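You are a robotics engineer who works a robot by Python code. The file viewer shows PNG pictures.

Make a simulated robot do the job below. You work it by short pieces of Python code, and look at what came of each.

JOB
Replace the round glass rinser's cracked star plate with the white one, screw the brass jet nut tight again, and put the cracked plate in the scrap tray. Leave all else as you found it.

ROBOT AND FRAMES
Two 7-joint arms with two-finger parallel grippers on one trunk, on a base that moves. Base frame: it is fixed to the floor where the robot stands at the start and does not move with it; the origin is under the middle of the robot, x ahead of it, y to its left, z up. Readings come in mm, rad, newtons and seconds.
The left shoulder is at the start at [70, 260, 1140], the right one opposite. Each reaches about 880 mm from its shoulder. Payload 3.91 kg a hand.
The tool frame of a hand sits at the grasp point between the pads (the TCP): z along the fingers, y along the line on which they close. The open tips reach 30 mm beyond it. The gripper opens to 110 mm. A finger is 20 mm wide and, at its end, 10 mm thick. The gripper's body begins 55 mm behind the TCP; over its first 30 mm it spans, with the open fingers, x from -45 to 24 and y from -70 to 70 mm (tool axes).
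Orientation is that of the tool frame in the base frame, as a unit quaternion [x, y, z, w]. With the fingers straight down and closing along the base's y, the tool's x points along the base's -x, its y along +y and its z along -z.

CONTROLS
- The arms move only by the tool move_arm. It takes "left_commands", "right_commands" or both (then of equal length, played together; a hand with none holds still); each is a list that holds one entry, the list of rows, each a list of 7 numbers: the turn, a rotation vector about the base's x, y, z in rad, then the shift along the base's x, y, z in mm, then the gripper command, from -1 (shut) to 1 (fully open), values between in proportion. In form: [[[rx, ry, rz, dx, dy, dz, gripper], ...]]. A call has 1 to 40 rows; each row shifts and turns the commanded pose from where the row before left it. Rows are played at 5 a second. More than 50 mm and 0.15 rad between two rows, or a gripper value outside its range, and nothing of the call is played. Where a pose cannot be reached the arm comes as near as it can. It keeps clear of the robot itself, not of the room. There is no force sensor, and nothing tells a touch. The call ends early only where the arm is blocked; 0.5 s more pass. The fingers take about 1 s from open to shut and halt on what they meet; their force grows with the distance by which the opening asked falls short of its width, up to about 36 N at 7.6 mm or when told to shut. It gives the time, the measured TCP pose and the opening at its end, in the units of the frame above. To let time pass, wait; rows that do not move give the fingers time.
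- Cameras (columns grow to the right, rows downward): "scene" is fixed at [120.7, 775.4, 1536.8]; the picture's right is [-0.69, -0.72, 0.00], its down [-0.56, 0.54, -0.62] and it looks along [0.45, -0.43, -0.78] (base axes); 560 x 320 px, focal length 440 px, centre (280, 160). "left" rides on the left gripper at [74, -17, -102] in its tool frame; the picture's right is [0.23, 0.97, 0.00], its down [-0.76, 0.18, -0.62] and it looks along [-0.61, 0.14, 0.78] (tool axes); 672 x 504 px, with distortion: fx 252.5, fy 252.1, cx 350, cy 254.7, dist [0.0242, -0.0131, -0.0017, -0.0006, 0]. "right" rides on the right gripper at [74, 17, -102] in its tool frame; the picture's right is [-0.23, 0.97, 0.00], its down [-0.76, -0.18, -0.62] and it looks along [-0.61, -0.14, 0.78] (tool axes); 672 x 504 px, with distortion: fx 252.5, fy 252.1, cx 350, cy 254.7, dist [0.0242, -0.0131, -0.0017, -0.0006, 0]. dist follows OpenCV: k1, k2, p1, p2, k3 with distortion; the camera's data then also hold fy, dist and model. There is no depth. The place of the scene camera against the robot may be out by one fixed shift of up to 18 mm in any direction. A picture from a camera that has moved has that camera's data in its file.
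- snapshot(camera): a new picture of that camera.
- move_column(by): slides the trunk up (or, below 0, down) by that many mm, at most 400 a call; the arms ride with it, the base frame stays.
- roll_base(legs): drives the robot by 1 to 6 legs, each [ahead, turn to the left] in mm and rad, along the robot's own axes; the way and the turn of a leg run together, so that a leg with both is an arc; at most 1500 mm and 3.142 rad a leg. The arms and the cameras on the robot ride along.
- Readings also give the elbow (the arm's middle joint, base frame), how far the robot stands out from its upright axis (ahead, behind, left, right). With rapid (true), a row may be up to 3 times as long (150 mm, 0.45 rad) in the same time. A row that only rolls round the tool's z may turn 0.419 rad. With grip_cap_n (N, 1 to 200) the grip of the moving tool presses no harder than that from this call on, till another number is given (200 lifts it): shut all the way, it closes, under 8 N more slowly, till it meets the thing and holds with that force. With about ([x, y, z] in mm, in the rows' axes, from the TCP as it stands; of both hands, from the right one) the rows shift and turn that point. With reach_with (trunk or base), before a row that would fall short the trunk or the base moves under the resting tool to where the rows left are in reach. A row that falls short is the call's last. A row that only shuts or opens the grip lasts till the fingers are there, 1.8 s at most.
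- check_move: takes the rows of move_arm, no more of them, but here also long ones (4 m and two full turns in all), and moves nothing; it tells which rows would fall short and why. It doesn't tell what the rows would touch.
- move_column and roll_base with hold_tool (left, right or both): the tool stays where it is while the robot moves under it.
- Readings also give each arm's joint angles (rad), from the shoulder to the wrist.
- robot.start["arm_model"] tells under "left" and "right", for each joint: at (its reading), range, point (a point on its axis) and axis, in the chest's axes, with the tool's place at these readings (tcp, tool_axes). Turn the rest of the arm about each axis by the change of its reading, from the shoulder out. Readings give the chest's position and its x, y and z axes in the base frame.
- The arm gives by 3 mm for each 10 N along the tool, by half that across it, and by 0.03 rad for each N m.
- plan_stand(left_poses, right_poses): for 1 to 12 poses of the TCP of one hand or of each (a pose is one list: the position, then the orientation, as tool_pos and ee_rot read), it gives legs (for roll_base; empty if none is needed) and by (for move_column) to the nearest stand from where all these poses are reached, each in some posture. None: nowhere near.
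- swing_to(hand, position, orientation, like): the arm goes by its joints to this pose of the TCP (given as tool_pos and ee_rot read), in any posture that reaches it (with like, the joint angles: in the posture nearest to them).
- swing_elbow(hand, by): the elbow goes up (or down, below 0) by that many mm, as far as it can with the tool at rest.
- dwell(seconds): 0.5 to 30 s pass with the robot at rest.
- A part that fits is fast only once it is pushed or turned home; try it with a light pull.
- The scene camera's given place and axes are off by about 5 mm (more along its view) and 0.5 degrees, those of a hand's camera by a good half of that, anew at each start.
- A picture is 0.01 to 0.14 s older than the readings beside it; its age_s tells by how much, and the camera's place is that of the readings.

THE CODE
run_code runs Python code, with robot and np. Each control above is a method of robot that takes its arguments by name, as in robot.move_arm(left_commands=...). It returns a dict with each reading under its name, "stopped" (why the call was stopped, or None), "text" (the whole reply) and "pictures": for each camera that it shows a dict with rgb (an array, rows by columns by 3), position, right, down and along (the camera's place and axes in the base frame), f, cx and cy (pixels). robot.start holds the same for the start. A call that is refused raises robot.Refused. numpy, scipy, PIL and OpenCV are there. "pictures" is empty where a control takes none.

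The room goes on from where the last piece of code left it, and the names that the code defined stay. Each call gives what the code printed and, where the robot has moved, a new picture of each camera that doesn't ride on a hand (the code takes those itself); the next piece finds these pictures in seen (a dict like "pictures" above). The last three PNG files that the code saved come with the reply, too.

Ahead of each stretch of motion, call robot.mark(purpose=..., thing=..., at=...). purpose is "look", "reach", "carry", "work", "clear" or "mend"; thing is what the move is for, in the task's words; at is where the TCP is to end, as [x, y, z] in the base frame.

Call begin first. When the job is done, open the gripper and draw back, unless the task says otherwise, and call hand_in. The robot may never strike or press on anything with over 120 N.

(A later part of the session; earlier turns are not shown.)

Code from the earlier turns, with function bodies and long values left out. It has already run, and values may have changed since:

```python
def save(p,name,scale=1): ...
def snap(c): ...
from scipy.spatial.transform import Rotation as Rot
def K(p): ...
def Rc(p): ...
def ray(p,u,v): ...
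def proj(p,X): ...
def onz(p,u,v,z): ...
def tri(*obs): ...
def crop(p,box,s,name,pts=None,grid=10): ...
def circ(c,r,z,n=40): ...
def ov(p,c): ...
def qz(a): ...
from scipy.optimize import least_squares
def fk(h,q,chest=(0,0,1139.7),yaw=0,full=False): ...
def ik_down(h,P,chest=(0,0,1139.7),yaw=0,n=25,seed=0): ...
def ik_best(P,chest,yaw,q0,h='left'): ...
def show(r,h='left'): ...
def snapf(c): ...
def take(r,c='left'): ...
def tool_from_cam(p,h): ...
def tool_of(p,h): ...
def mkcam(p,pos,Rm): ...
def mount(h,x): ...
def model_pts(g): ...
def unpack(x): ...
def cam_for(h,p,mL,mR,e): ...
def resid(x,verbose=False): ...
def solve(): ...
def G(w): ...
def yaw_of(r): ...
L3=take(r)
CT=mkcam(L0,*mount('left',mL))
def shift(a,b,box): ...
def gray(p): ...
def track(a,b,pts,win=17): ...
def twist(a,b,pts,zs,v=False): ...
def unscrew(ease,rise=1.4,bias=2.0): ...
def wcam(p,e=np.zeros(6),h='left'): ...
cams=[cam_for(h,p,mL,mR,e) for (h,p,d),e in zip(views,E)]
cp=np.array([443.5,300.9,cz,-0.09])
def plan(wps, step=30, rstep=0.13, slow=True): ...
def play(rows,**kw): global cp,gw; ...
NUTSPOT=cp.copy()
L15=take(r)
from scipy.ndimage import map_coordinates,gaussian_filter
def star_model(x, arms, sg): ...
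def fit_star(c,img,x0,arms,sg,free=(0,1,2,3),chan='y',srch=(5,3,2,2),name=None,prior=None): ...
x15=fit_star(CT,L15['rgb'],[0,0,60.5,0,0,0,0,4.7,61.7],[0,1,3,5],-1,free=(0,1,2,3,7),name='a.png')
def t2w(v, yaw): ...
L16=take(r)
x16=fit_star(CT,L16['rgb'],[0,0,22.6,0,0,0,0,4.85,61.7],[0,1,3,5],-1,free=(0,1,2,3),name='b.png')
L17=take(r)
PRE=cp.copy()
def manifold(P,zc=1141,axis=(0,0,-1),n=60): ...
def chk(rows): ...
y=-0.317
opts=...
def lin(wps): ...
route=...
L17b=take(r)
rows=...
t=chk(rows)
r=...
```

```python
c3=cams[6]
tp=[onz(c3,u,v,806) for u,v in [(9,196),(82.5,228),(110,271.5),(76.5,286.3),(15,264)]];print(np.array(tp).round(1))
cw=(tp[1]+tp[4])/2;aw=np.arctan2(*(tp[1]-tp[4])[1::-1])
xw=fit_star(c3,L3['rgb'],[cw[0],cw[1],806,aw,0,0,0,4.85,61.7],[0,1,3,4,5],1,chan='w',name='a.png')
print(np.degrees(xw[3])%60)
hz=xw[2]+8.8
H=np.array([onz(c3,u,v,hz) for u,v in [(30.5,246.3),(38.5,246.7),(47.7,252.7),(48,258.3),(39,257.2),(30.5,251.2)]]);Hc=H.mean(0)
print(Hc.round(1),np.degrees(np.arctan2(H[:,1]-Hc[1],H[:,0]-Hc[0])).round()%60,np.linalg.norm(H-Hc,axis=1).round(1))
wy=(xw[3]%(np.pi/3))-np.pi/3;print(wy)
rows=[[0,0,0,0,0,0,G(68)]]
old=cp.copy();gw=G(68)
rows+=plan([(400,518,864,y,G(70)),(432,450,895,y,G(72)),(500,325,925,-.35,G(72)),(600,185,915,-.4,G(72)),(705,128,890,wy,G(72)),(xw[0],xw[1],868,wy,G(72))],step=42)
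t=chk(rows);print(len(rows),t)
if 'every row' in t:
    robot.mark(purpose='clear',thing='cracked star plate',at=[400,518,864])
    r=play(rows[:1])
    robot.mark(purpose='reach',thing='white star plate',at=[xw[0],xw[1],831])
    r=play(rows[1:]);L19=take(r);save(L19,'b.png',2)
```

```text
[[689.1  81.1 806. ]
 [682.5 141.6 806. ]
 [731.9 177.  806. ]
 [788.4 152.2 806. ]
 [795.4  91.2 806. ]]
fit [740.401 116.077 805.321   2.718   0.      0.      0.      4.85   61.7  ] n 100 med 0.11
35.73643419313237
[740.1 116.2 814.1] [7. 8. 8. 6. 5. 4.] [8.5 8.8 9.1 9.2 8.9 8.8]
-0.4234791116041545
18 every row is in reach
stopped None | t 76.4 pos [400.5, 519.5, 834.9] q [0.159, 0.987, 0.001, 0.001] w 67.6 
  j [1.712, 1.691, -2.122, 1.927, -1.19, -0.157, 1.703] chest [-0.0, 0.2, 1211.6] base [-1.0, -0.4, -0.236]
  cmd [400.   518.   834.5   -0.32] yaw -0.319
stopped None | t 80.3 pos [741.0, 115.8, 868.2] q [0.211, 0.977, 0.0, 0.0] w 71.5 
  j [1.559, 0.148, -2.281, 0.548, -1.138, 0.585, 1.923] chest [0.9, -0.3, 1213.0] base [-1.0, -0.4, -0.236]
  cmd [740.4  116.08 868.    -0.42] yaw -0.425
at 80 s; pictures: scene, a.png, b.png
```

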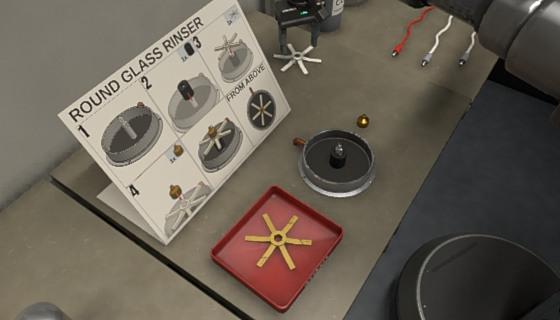

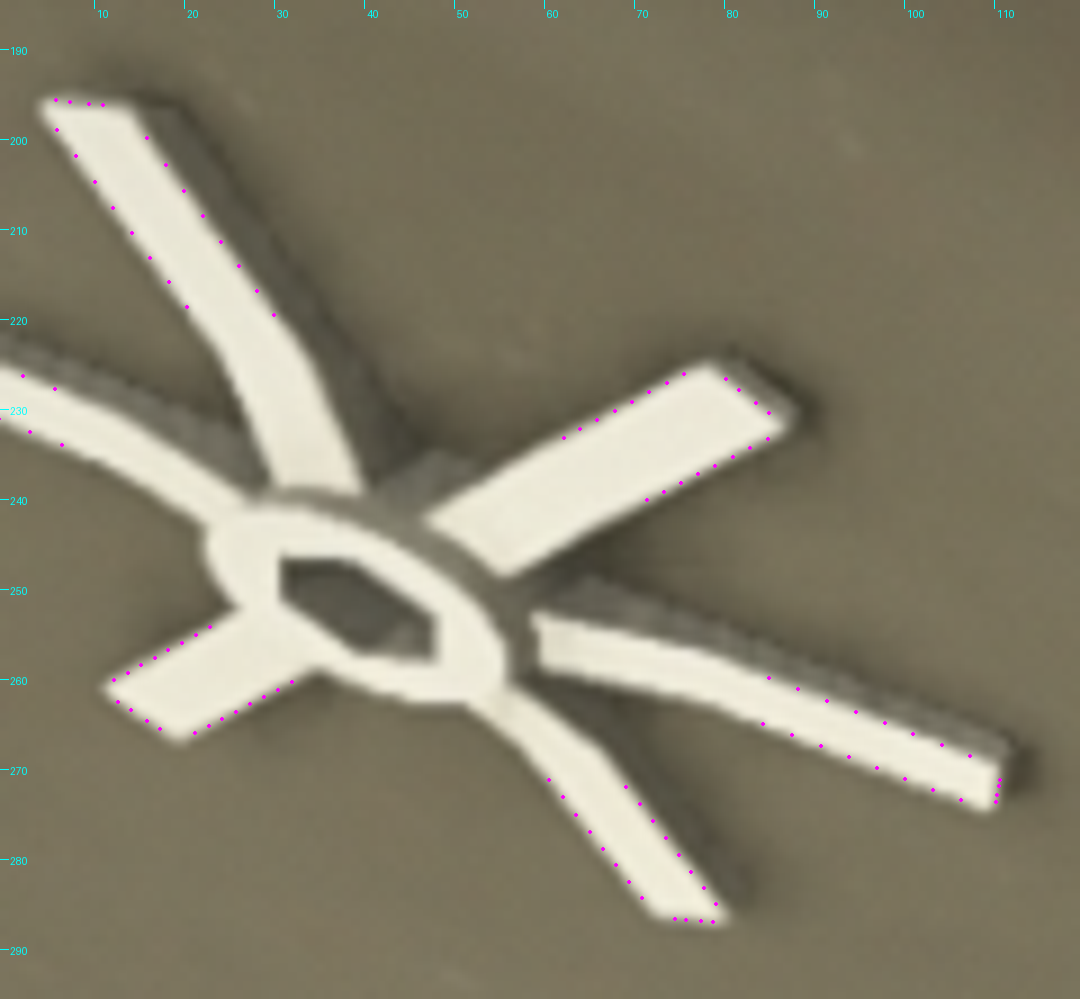

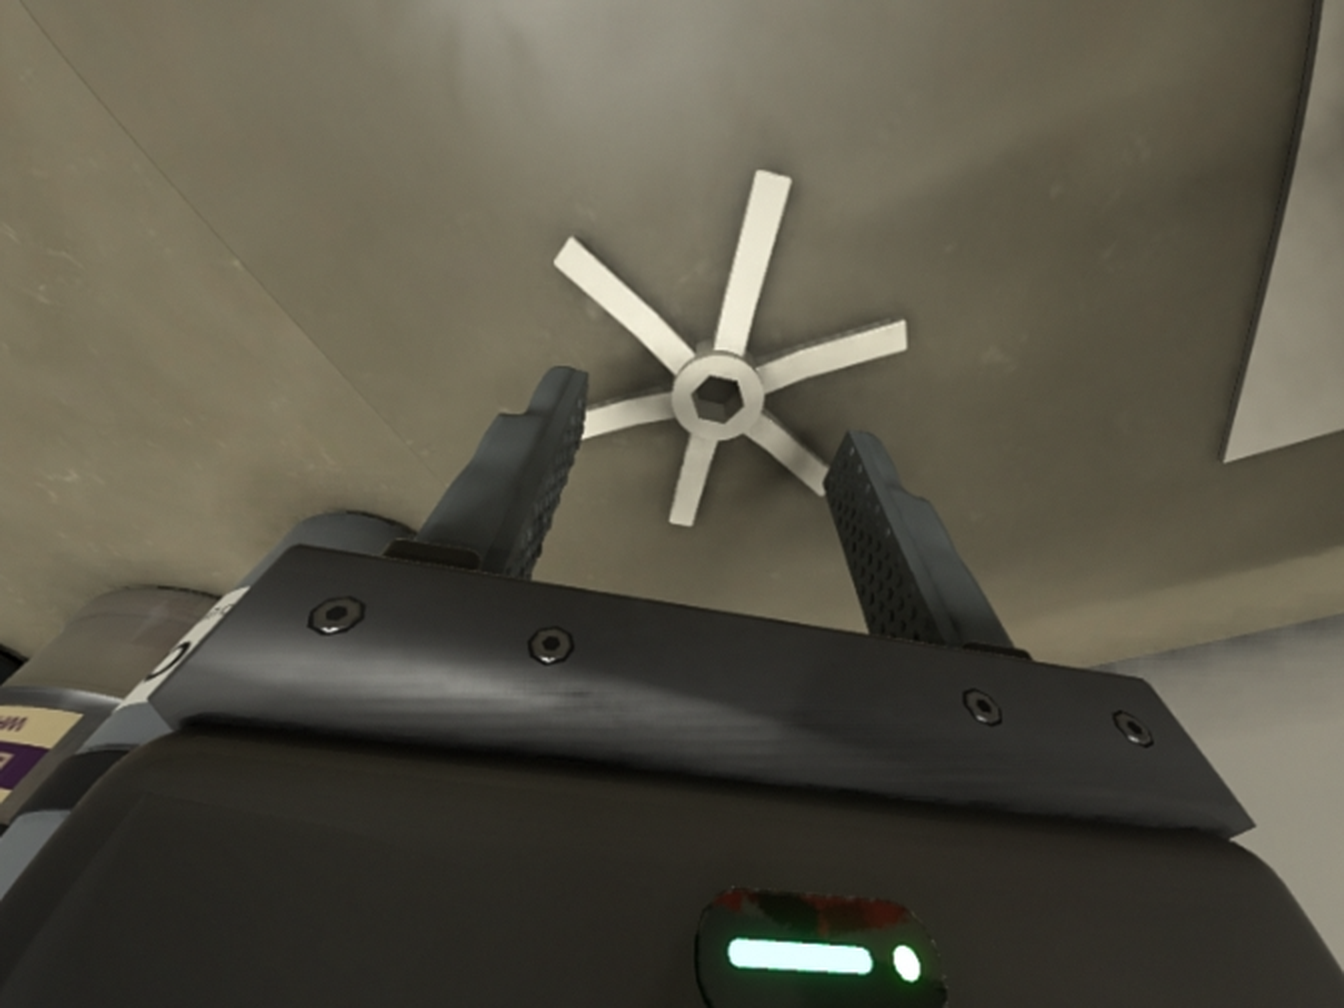

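```python
x19=fit_star(CT,L19['rgb'],[-1.5,1,63,0,0,0,0,4.85,61.7],[0,1,3,5],-1,chan='w',name='a.png')
x19b=fit_star(CT,L19['rgb'],x19,[0,1,3,5],-1,chan='w',free=(0,1,2,3,4,5,7))
x15w=fit_star(CT,L15['rgb'],x15,[0,1,3,5],-1,chan='w',free=(0,1,2,3,4,5,7))
print(tool_of(L19,'left')[0])
```

```text
fit [-1.929  1.943 62.937 -0.003  0.     0.     0.     4.85  61.7  ] n 80 med 0.1
fit [-1.943  1.955 62.98  -0.003 -0.002 -0.     0.     4.846 61.7  ] n 80 med 0.09
fit [-0.077 -1.101 60.297  0.002 -0.005  0.009  0.     4.795 61.7  ] n 79 med 0.19
[740.86449583 116.20400975 868.34778102]
at 80 s; pictures: a.png
```

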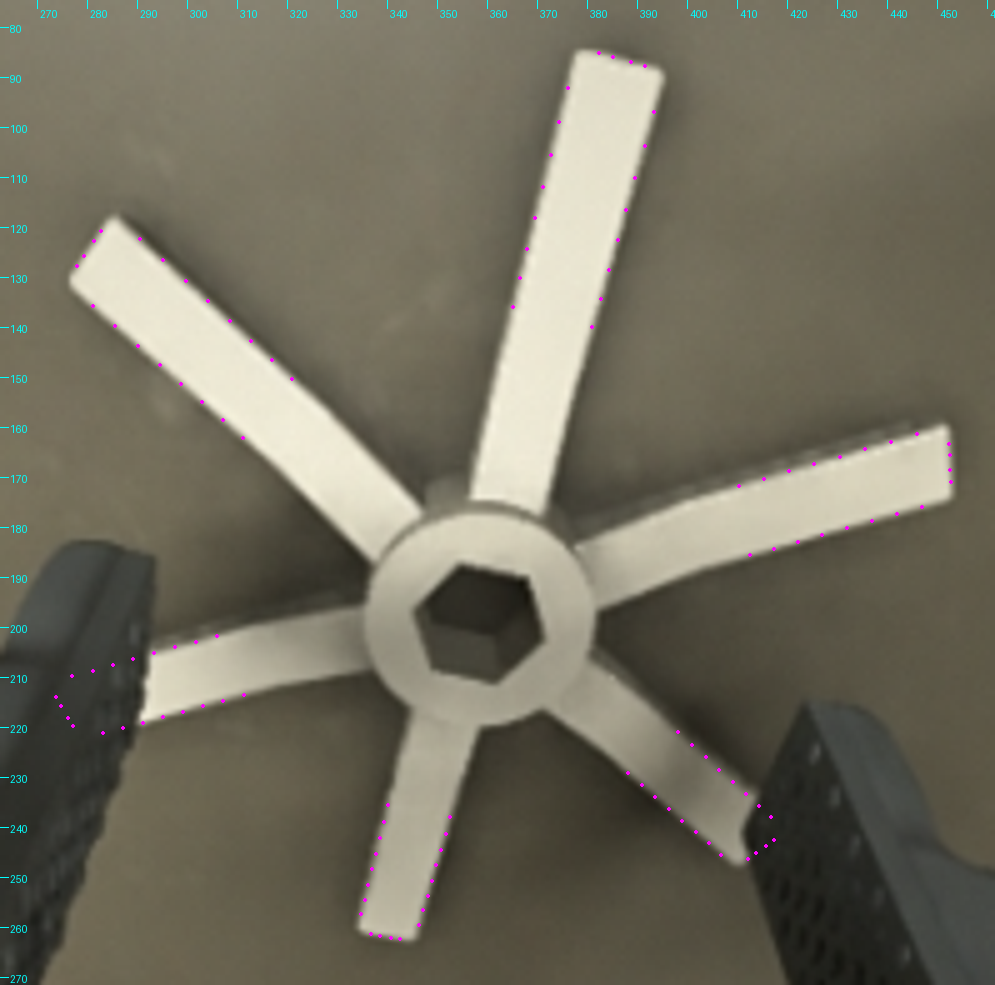

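```python
d=t2w(x19[:2],cp[3])
robot.mark(purpose='reach',thing='white star plate',at=[cp[0]+d[0],cp[1]+d[1],830.5])
rows=[[0,0,0,d[0],d[1],-16,G(70)],[0,0,0,0,0,-14,G(66)],[0,0,0,0,0,-5.5,G(66)],[0,0,0,0,0,-2,G(66)],[0,0,0,0,0,0,G(66)],[0,0,0,0,0,0,-1]]
r=play(rows,grip_cap_n=22)
L20=take(r)
x20=fit_star(CT,L20['rgb'],[0,0,25.4,0,0,0,0,4.85,61.7],[0,1,3,5],-1,chan='w',name='a.png')
x20=fit_star(CT,L20['rgb'],x20,[0,1,3,5],-1,chan='w',free=(0,1,2,3,4,5))
```

```text
stopped None | t 86.5 pos [743.2, 116.9, 831.2] q [0.212, 0.977, 0.002, 0.0] w 52.7 
  j [1.482, 0.089, -2.4, 0.417, -1.056, 0.693, 1.943] chest [0.3, 0.2, 1204.6] base [-1.0, -0.4, -0.236]
  cmd [742.96 117.06 830.5   -0.42] yaw -0.427
fit [-0.302 -0.009 25.322  0.002  0.     0.     0.     4.85  61.7  ] n 80 med 0.1
fit [-0.333 -0.023 25.334  0.001 -0.003 -0.003  0.     4.85  61.7  ] n 80 med 0.1
at 87 s; pictures: scene, a.png
```

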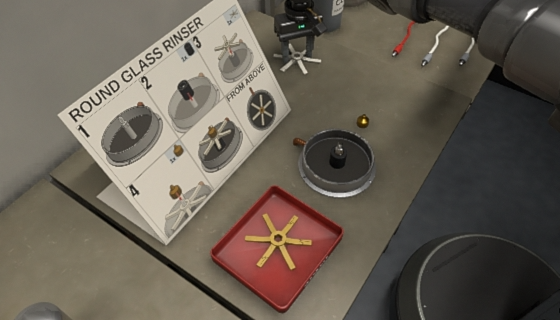

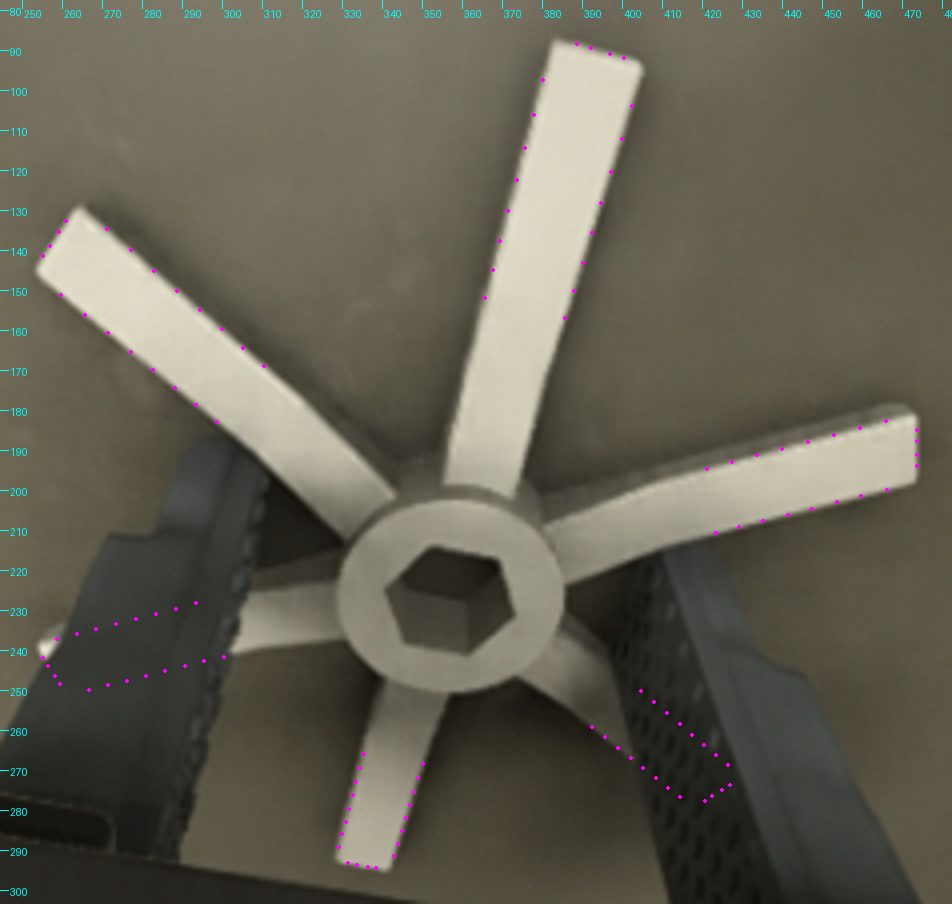

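```python
rows=plan([(742,117,852,cp[3],-1),(690,130,892,-.41,-1),(560,195,918,-.37,-1),(470,275,920,-.325,-1),(PRE[0],PRE[1],914.5,PRE[3],-1)],step=34)
t=chk(rows);print(len(rows),t)
robot.mark(purpose='carry',thing='white star plate',at=[PRE[0],PRE[1],875.8])
r=play(rows);L21=take(r)
x21=fit_star(CT,L21['rgb'],x20,[0,1,3,5],-1,chan='w',free=(0,1,2,3,4,5))
crop(L21,(220,10,500,320),4,'a.png');crop(L17,(220,10,500,320),4,'b.png');save(L21,'c.png',2)
print(tool_of(L21,'left')[0],tool_of(L17,'left')[0])
```

```text
14 every row is in reach
stopped None | t 92.3 pos [444.6, 300.0, 913.4] q [0.16, 0.987, 0.0, 0.002] w 52.6 
  j [1.874, 1.141, -2.098, 2.334, -1.302, -0.084, 2.641] chest [-0.5, 0.4, 1205.4] base [-1.0, -0.4, -0.236]
  cmd [442.97 299.84 914.5   -0.32] yaw -0.321
fit [-0.208 -0.141 25.236  0.003 -0.003 -0.002  0.     4.85  61.7  ] n 79 med 0.1
[443.86493808 299.38101284 913.9216114 ] [444.36995498 300.17186504 915.50848152]
at 92 s; pictures: scene, a.png, b.png, c.png
```

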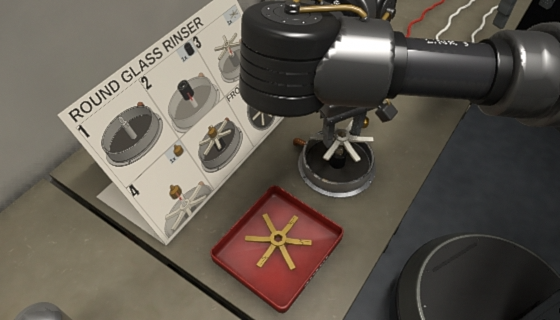

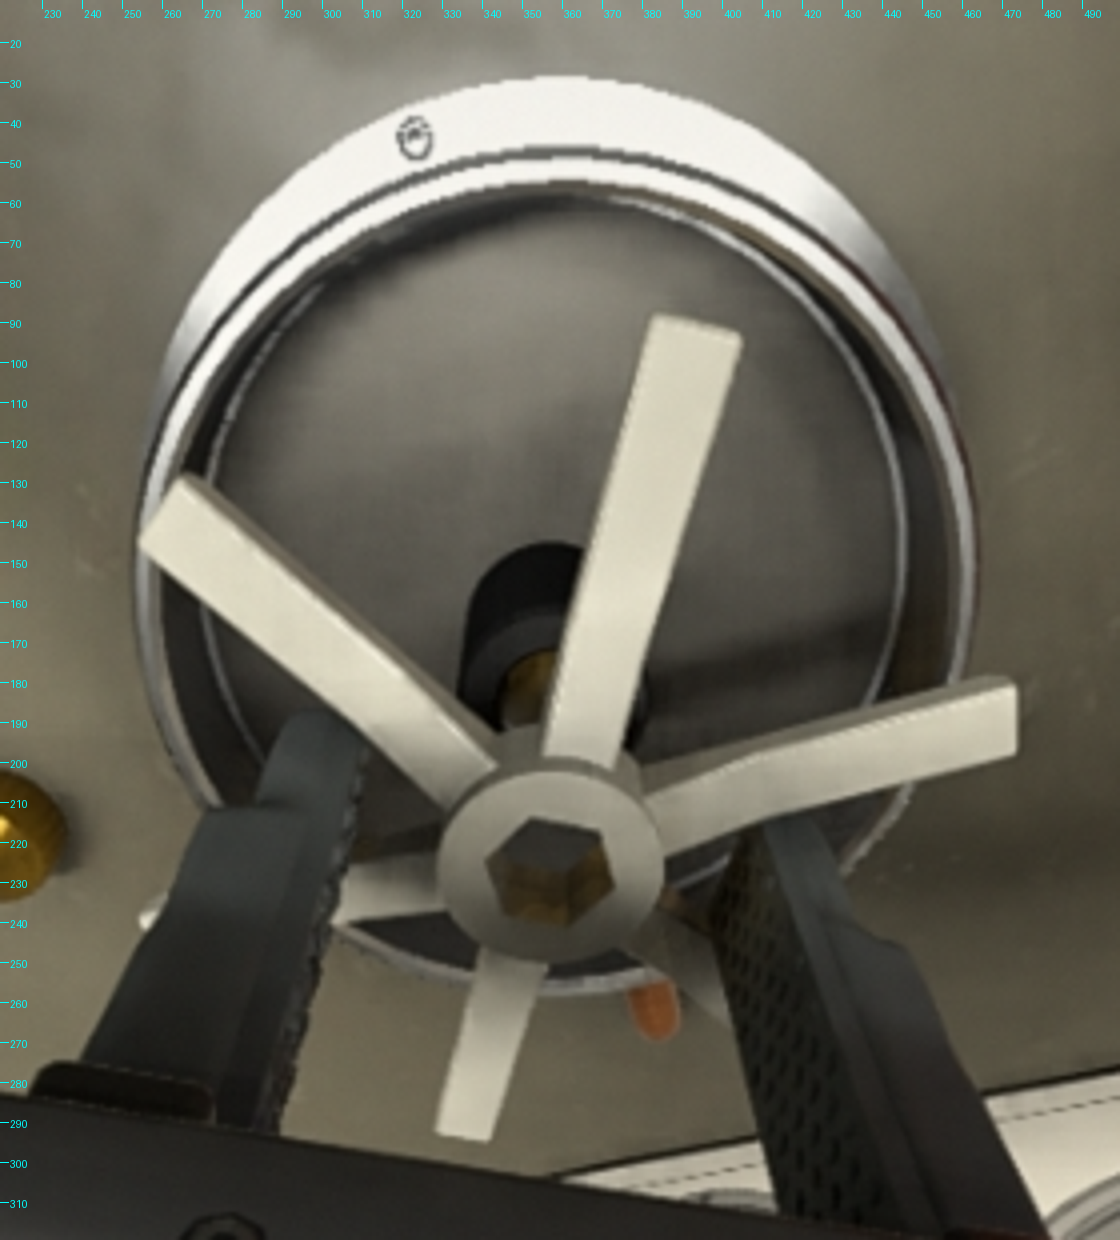

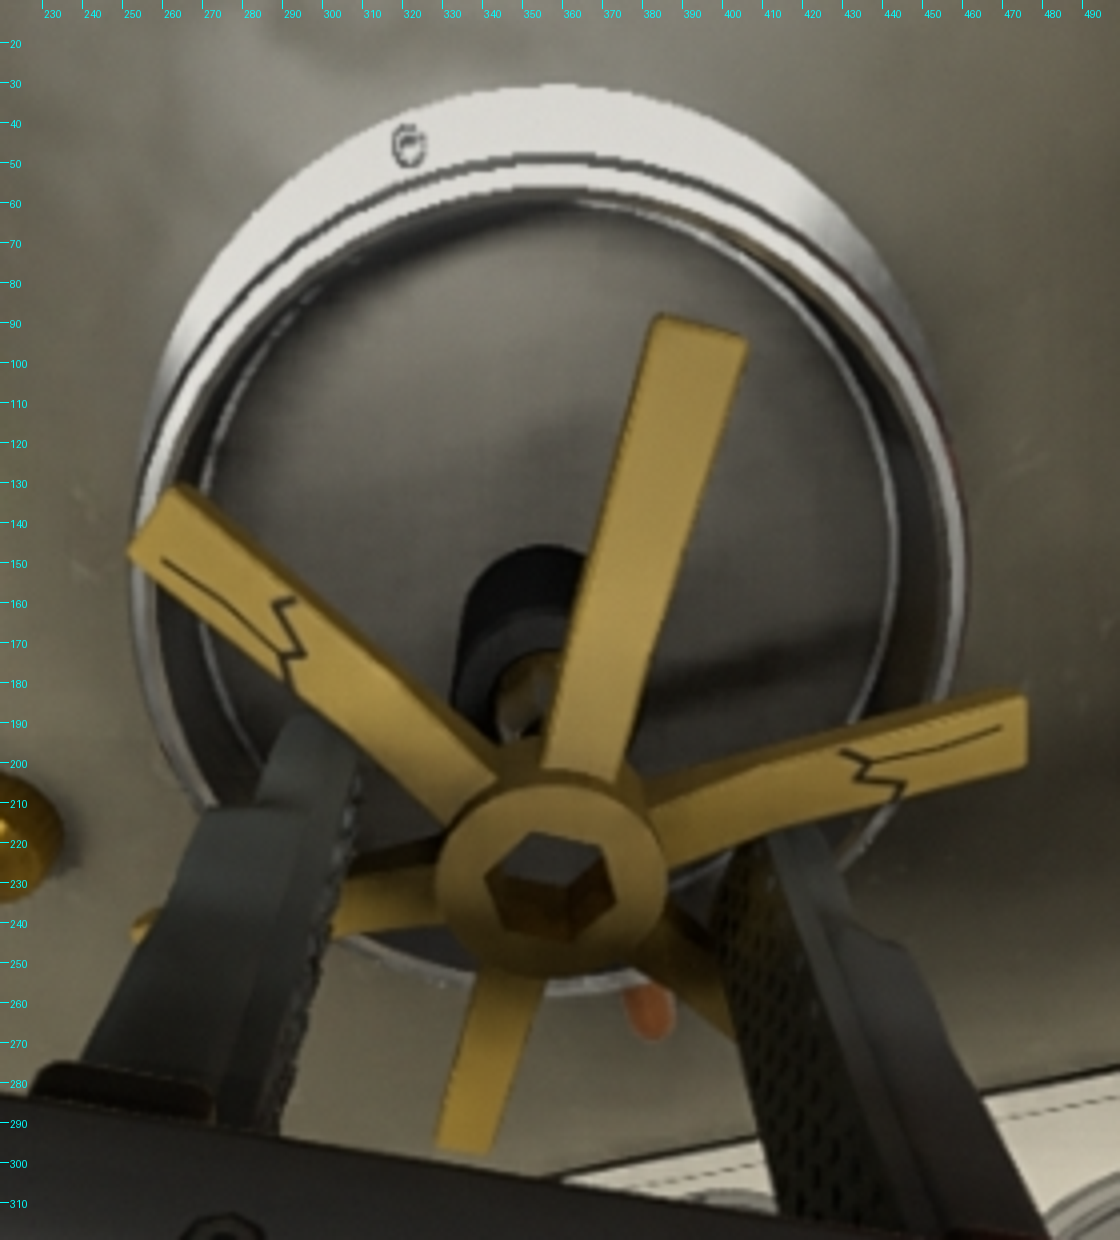

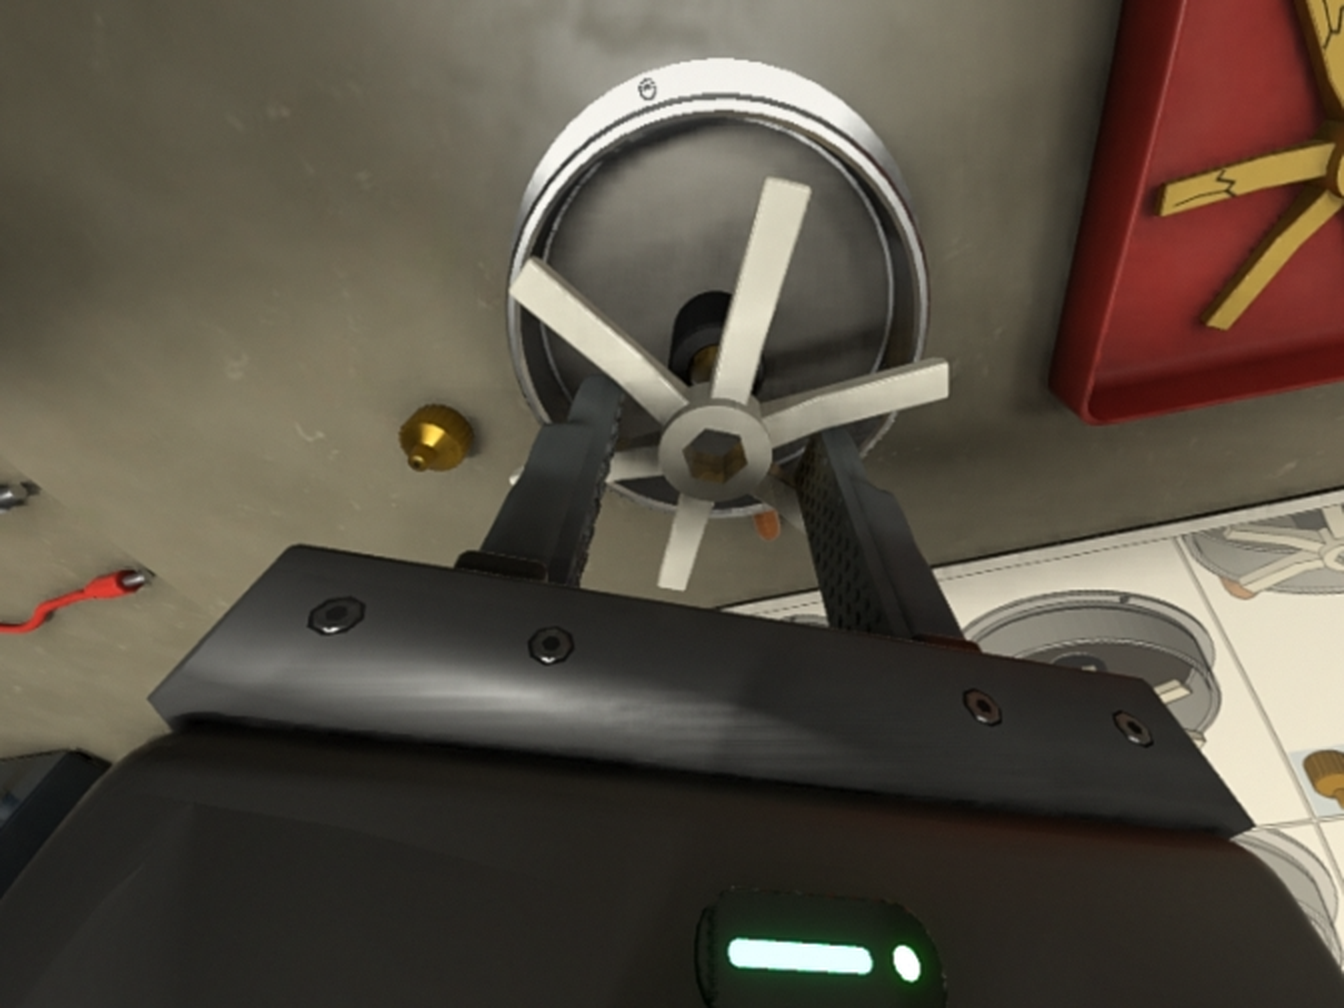

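```python
def fit_ring(c,img,x0,free,angs,sign,w=(3,2,1.5)):
    I=img.astype(float).mean(2);x=np.array(x0,float);free=list(free);a=np.radians(angs)
    E_=np.c_[np.cos(a),np.sin(a),0*a]
    for ww in w:
        P=x[:3]+E_*x[3];u=proj(c,P);t=proj(c,P+np.c_[-E_[:,1],E_[:,0],0*a]*.5)-u;t/=np.linalg.norm(t,axis=1)[:,None]
        n=np.c_[-t[:,1],t[:,0]];n*=np.sign(((proj(c,P+E_*.5)-u)*n).sum(1))[:,None]
        ts=np.arange(-ww,ww+.01,.1);S=u[:,None]+ts[None,:,None]*n[:,None]
        smp=lambda S: map_coordinates(I,[S[...,1],S[...,0]],order=3,mode='nearest')
        gr=sign*(smp(S-.7*n[:,None])-smp(S+.7*n[:,None]));k=gr.argmax(1);ok=(gr.max(1)>6)&(k>0)&(k<len(ts)-1);tg=u+ts[k][:,None]*n
        def f(y):
            z=x.copy();z[free]=y;return ((proj(c,z[:3]+E_*z[3])-tg)*n).sum(1)[ok]
        s=least_squares(f,x[free],loss='cauchy',f_scale=.3);x[free]=s.x
    return x.round(2),int(ok.sum()),np.median(np.abs(s.fun)).round(2)
P15=[(319,44),(381,265),(205,232),(214,212),(545,211),(526,195),(62,290),(47,294),(562,302),(592,272),(620,297),(500,302),(150,218),(113,184),(560,320),(360,30),(252,140),(461,150),(355,148)]
Z15=[107.5,92,83,100,80,100,108,108,55,90,80,60,111,111,40,108,82,82,105]
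for p,n in ((L17,'L17'),(L21,'L21')):
    tw=twist(L15,p,P15,Z15,True);x=tw[0];R=Rot.from_rotvec(x[3:]).as_matrix()
    print(n,tw,'stem in tool',((np.array([[-.05,-1.1,60.1],[-.05,-1.1,37]])-x[:3])@R).round(2).tolist())
# sleeve top inner circle and rim
print(onz(CT,249,150,81),onz(CT,463.5,150,81),onz(CT,358,29,108))
```

```text
[[2.66, 1.69], [0.36, -2.76], [3.23, -1.4], [3.38, -0.73], [-1.72, -1.29], [-0.88, -0.19], [2.49, 0.25], [1.12, 1.24], [-1.04, -2.95], [-2.43, -2.75], [3.12, 0.01], [-17.52, 5.67], [-44.05, -7.09], [4.35, 0.2], [-14.06, -4.01], [-1.06, 2.75], [6.71, -10.32], [-0.8, -5.98], [10.3, 0.4]]
L17 (array([-1.0352, -1.3331, -4.0028, -0.0008,  0.0146,  0.0009]), np.float64(4.69), np.int64(14)) stem in tool [[0.05, 0.18, 64.11], [0.39, 0.2, 41.01]]
[[4.27, 0.01], [2.87, -2.78], [4.37, -1.73], [4.1, -1.51], [0.76, -3.9], [2.89, -9.01], [3.1, -0.59], [3.15, -0.56], [0.68, -2.62], [-0.03, -2.81], [-0.02, -3.13], [-17.15, 6.86], [-0.27, 0.6], [5.31, -0.66], [3.23, -2.76], [1.06, -0.09], [8.94, -14.01], [1.99, -1.42], [8.32, -0.99]]
L21 (array([-1.2264, -2.6265, -3.1741, -0.0028,  0.0052,  0.0011]), np.float64(4.42), np.int64(15)) stem in tool [[0.85, 1.35, 63.28], [0.97, 1.41, 40.18]]
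[  3.44821373 -74.65013911  81.        ] [36.6291671 65.4905444 81.       ] [ 80.32630224 -18.13452012 108.        ]
at 92 s; pictures: none, as the robot has not moved
```

```python
d=t2w([1.0,1.35],cp[3])
robot.mark(purpose='carry',thing='white star plate',at=[cp[0]+d[0],cp[1]+d[1],875.8])
r=play([[0,0,0.002,d[0],d[1],-5,-1],[0,0,0,0,0,-11,-1],[0,0,0,0,0,-8,-1]]);L22=take(r)
x22=fit_star(CT,L22['rgb'],x21,[0,1,3,5],-1,chan='w',free=(0,1,2,3,4,5))
crop(L22,(320,190,395,260),14,'a.png',np.vstack([proj(CT,circ(x22[:2],4.5,16.5)),proj(CT,circ(x22[:2],15,16.5))]),grid=5);crop(L22,(220,10,500,320),4,'b.png')
crop(L16,(320,190,395,260),14,'c.png',np.vstack([proj(CT,circ(x16[:2],4.5,-1.1)),proj(CT,circ(x16[:2],15,13.2))]),grid=5)
```

```text
stopped None | t 93.5 pos [442.9, 301.9, 890.2] q [0.16, 0.987, 0.001, 0.002] w 52.6 
  j [1.803, 1.14, -2.11, 2.302, -1.26, -0.145, 2.606] chest [-0.7, 0.5, 1205.5] base [-1.0, -0.4, -0.236]
  cmd [442.44 301.44 890.5   -0.32] yaw -0.321
fit [-0.282 -0.067 25.337  0.002 -0.003 -0.002  0.     4.85  61.7  ] n 80 med 0.11
at 94 s; pictures: scene, a.png, b.png, c.png
```

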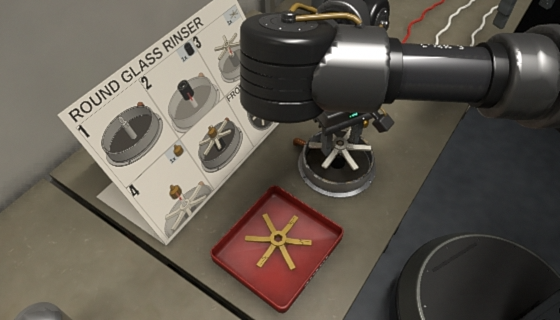

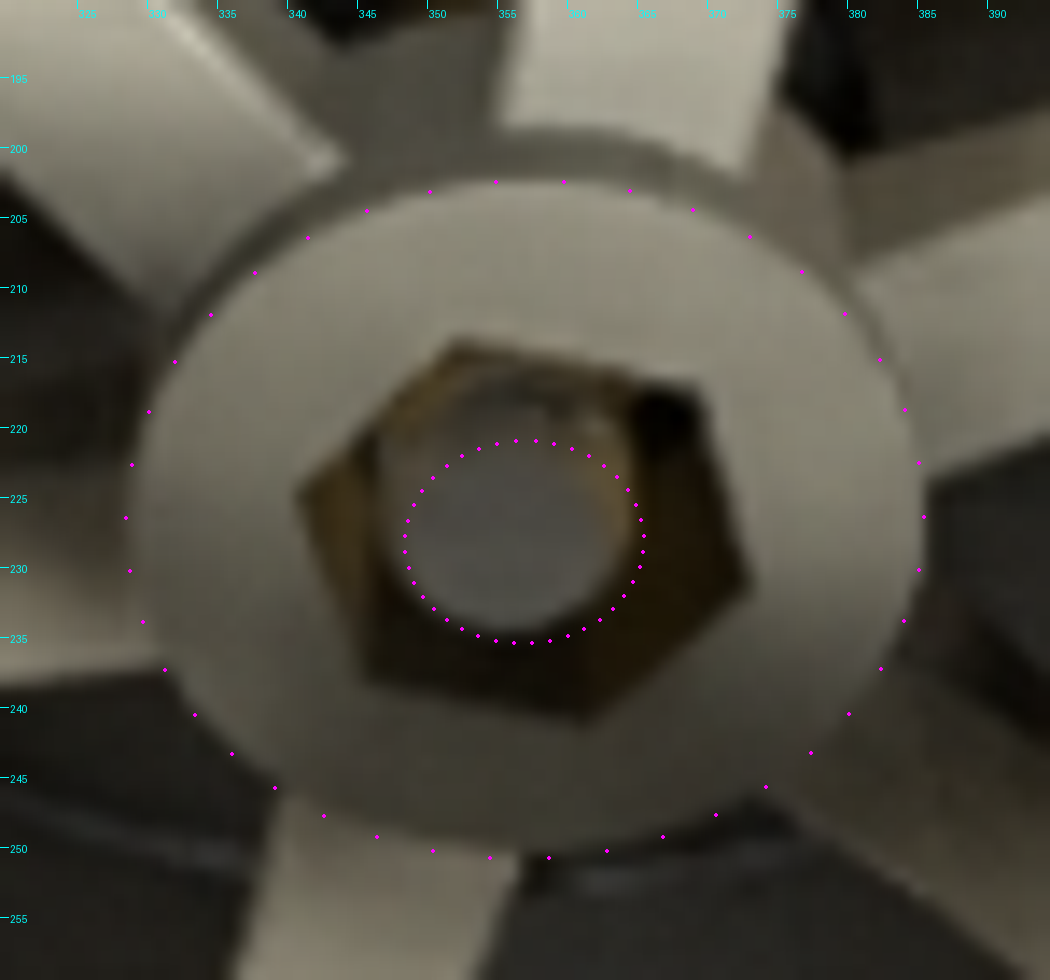

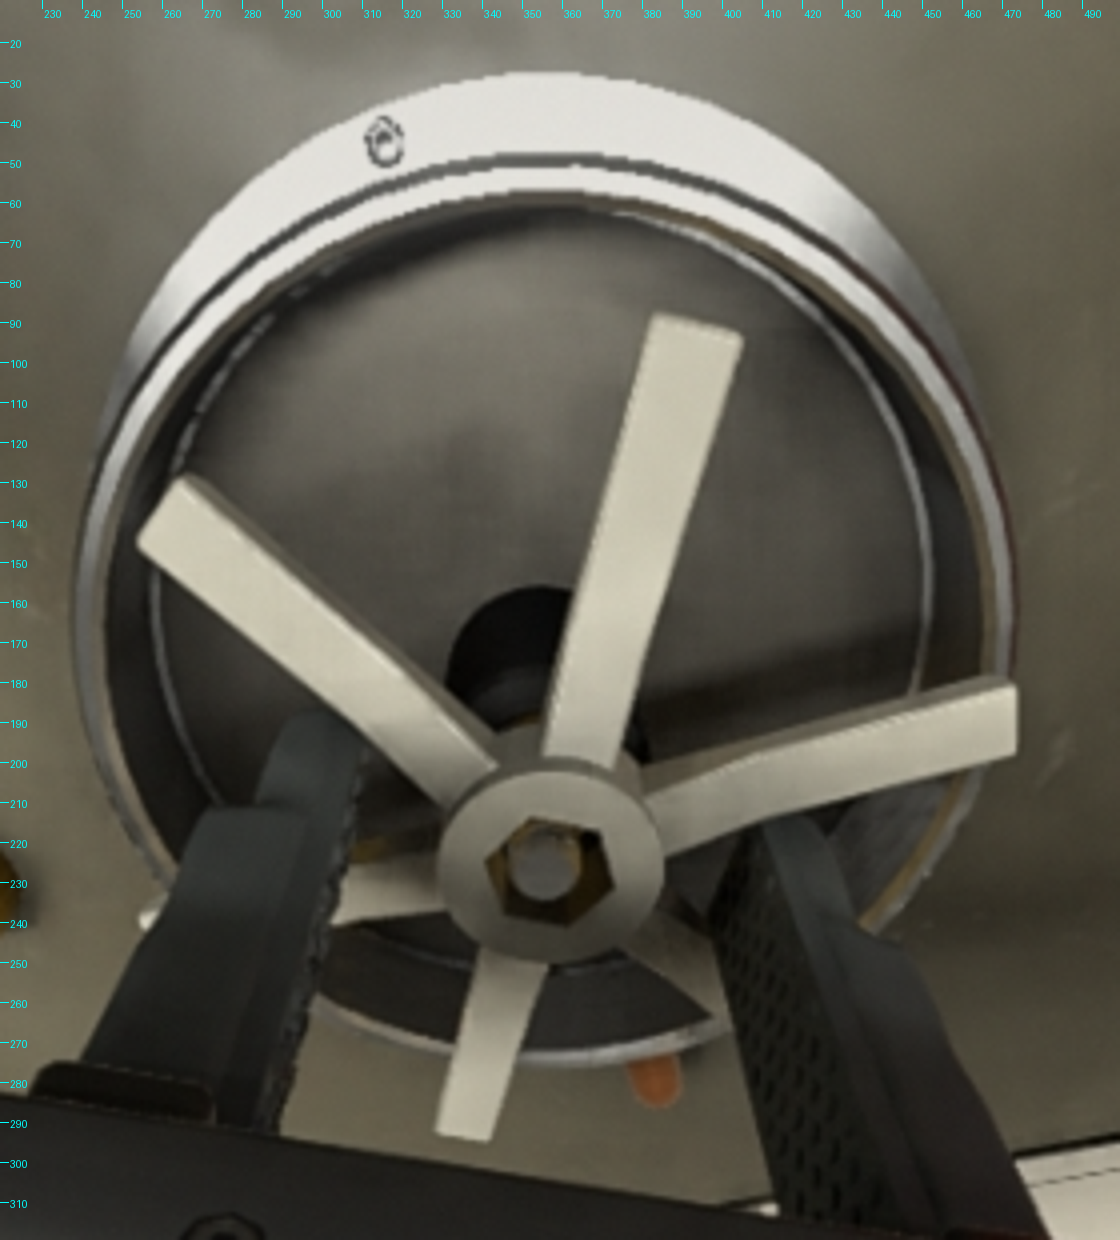

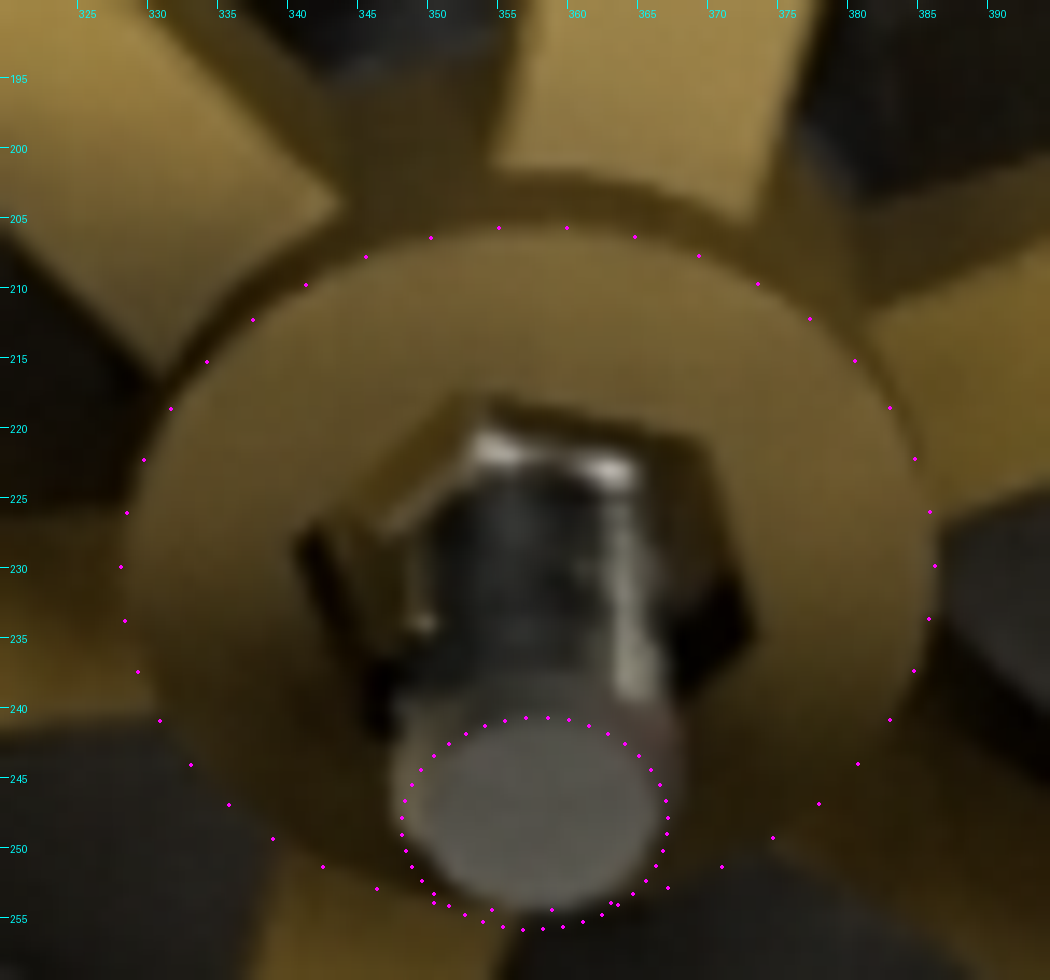

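```python
d=t2w([-0.2,-0.8],cp[3])
robot.mark(purpose='work',thing='white star plate',at=[cp[0]+d[0],cp[1]+d[1],875.3])
r=play([[0,0,0,d[0],d[1],-2,-1],[0,0,0,0,0,-3,-1],[0,0,0,0,0,-4,-1],[0,0,0,0,0,-4,-1],[0,0,0,0,0,-2.2,-1]]);L23=take(r)
x23=fit_star(CT,L23['rgb'],x22,[0,1,3,5],-1,chan='w',free=(0,1,2,3,4,5))
crop(L23,(320,190,395,260),14,'a.png',np.vstack([proj(CT,circ(x23[:2],4.5,x23[2]-23.06)),proj(CT,circ(x23[:2],15,x23[2]-8.8))]),grid=5);crop(L23,(220,10,500,320),4,'b.png')
R23=snapf('right');crop(R23,(540,0,672,200),5,'c.png')
```

```text
stopped None | t 95.1 pos [442.9, 301.1, 875.1] q [0.16, 0.987, 0.0, 0.002] w 52.6 
  j [1.759, 1.133, -2.115, 2.279, -1.23, -0.182, 2.588] chest [-0.9, 0.5, 1205.5] base [-1.0, -0.4, -0.236]
  cmd [442.39 300.61 875.3   -0.32] yaw -0.321
fit [-0.275 -0.028 25.321  0.002 -0.003 -0.002  0.     4.85  61.7  ] n 80 med 0.11
at 96 s; pictures: scene, a.png, b.png, c.png
```

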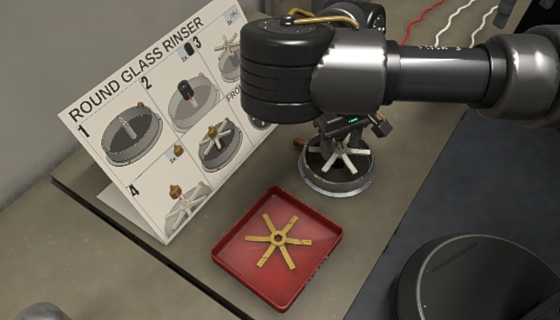

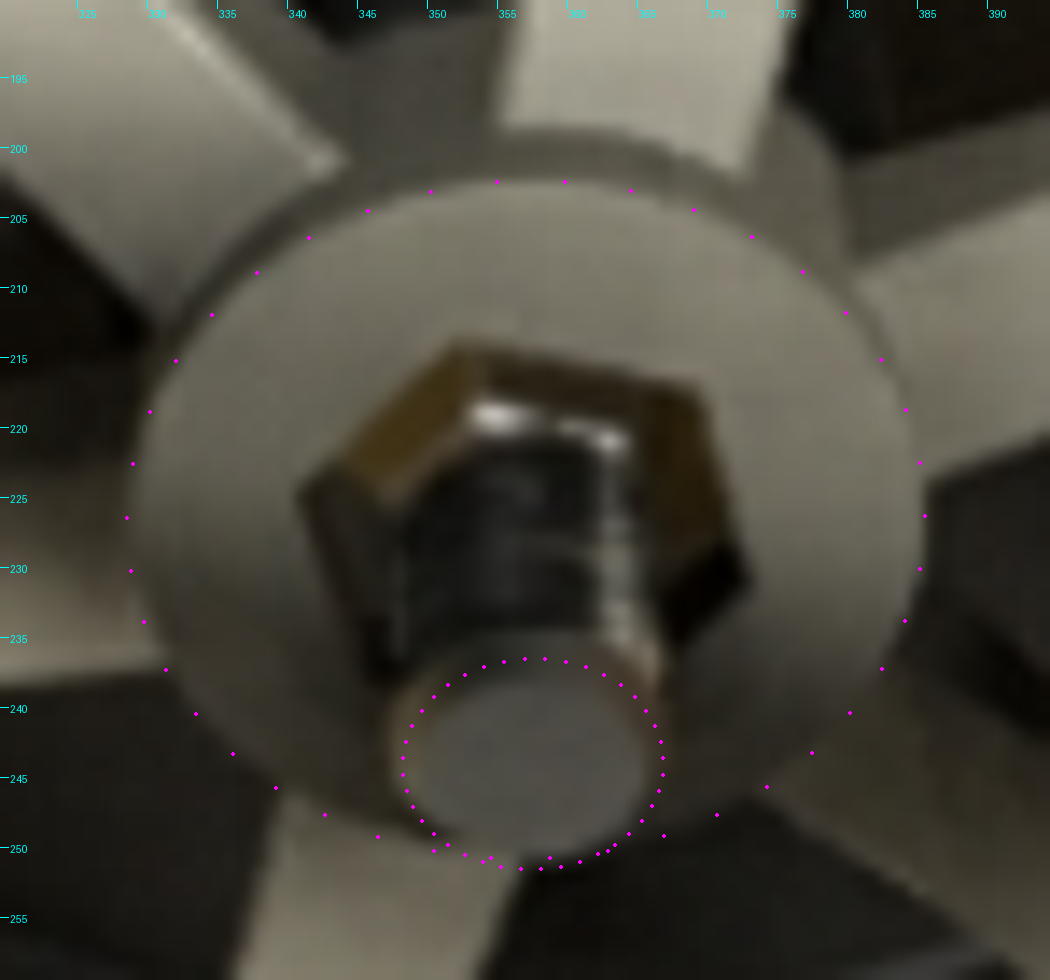

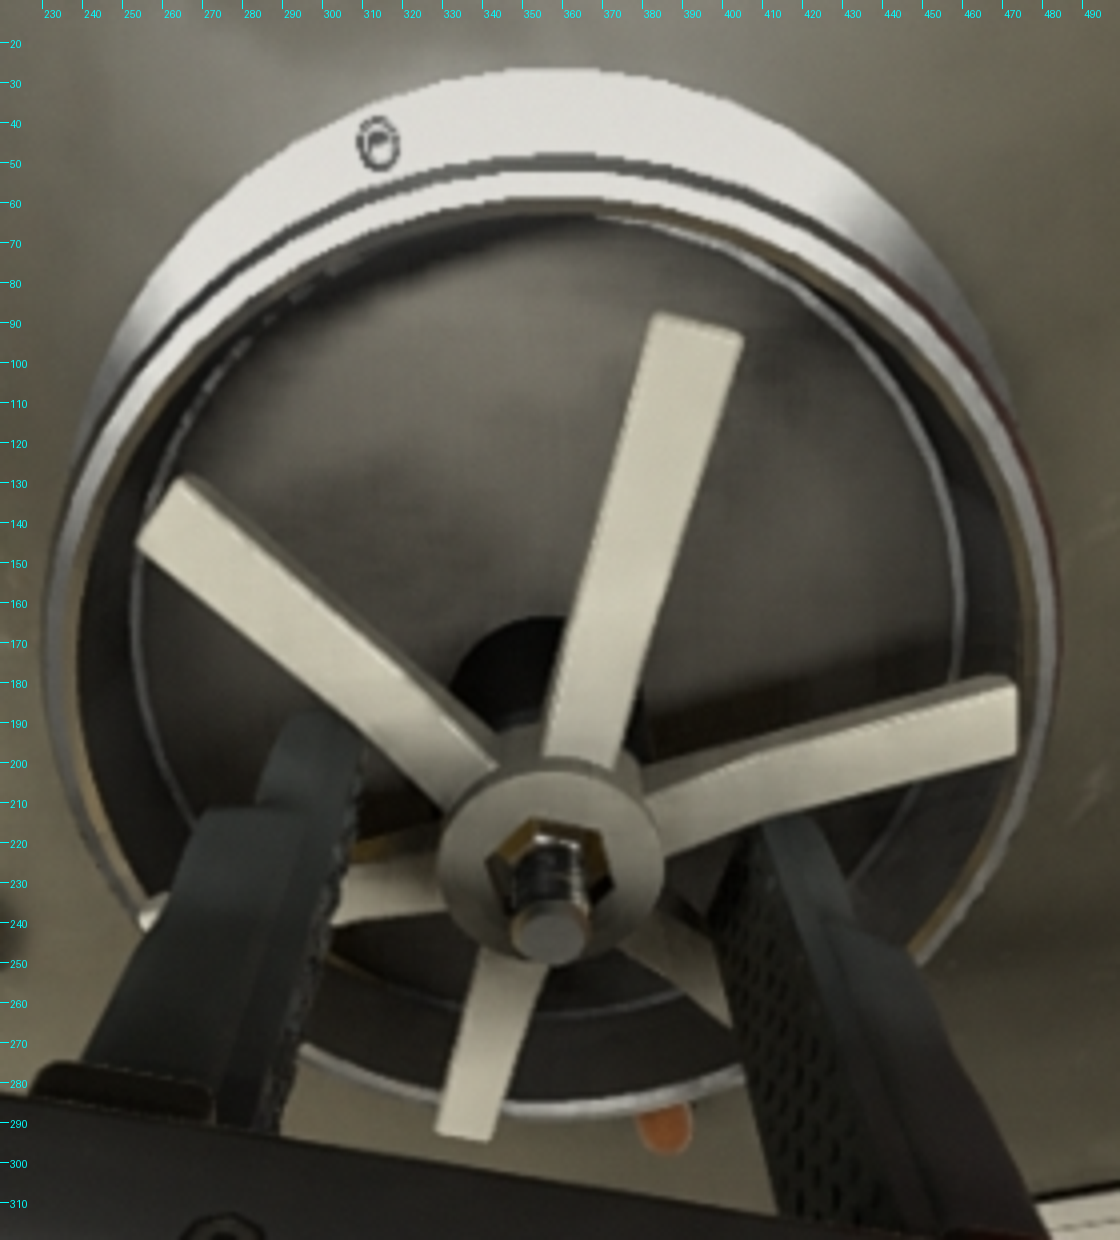

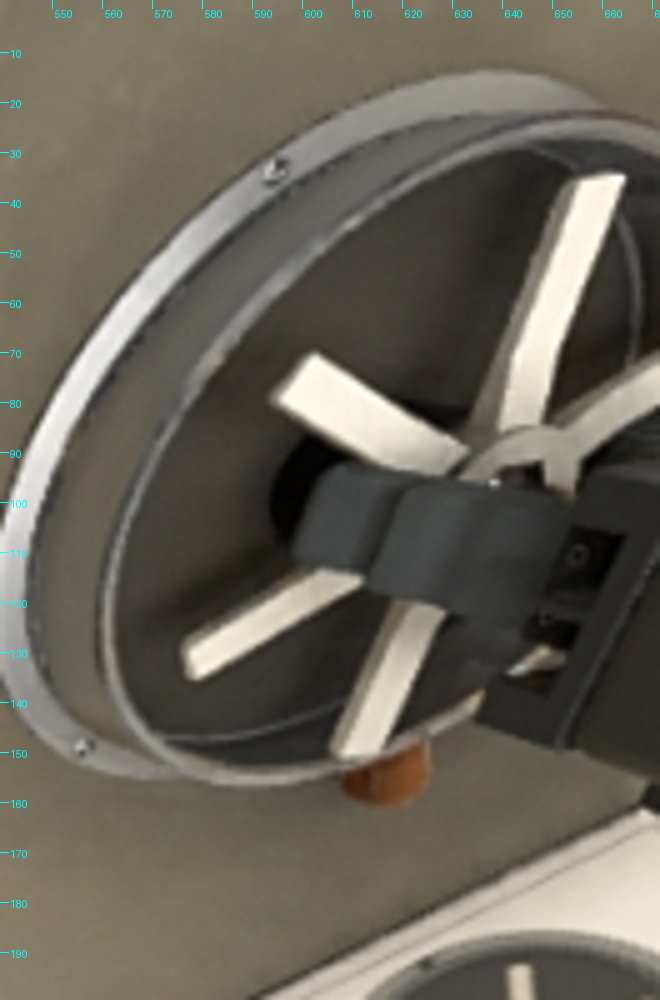

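```python
STEM2=cp[:2].copy()
n14=onz(CT,356.4,246,3.8);print(n14);NP=NUTSPOT[:2]+t2w(n14[:2],NUTSPOT[3]);print(NP)
robot.mark(purpose='clear',thing='white star plate',at=[cp[0],cp[1],912])
r=play([[0,0,0,0,0,0,G(68)]])
rows=plan([(cp[0],cp[1],902,cp[3],G(68)),(452,270,918,-.35,G(62)),(474,195,905,-.42,G(48)),(NP[0],NP[1],866,-.44,G(44))])
print(chk(rows))
robot.mark(purpose='reach',thing='brass jet nut',at=[NP[0],NP[1],831.5])
r=play(rows);L24=take(r);crop(L24,(310,160,400,250),11,'a.png',grid=5)
R24=snapf('right');crop(R24,(520,0,672,200),5,'b.png')
```

```text
[-2.52532539 -0.01926249  3.8       ]
[482.27658769 168.90693648]
stopped None | t 96.7 pos [442.6, 300.7, 874.7] q [0.16, 0.987, 0.0, 0.002] w 67.6 
  j [1.758, 1.131, -2.115, 2.281, -1.229, -0.183, 2.59] chest [-0.8, 0.5, 1205.4] base [-1.0, -0.4, -0.236]
  cmd [442.39 300.61 875.3   -0.32] yaw -0.321
every row is in reach
stopped None | t 99.1 pos [482.8, 169.0, 866.0] q [0.219, 0.976, -0.001, 0.001] w 44.8 
  j [1.67, 0.716, -2.049, 2.11, -1.173, -0.141, 2.717] chest [-0.2, 0.3, 1210.6] base [-1.0, -0.4, -0.236]
  cmd [482.28 168.91 866.    -0.44] yaw -0.441
at 99 s; pictures: scene, a.png, b.png
```

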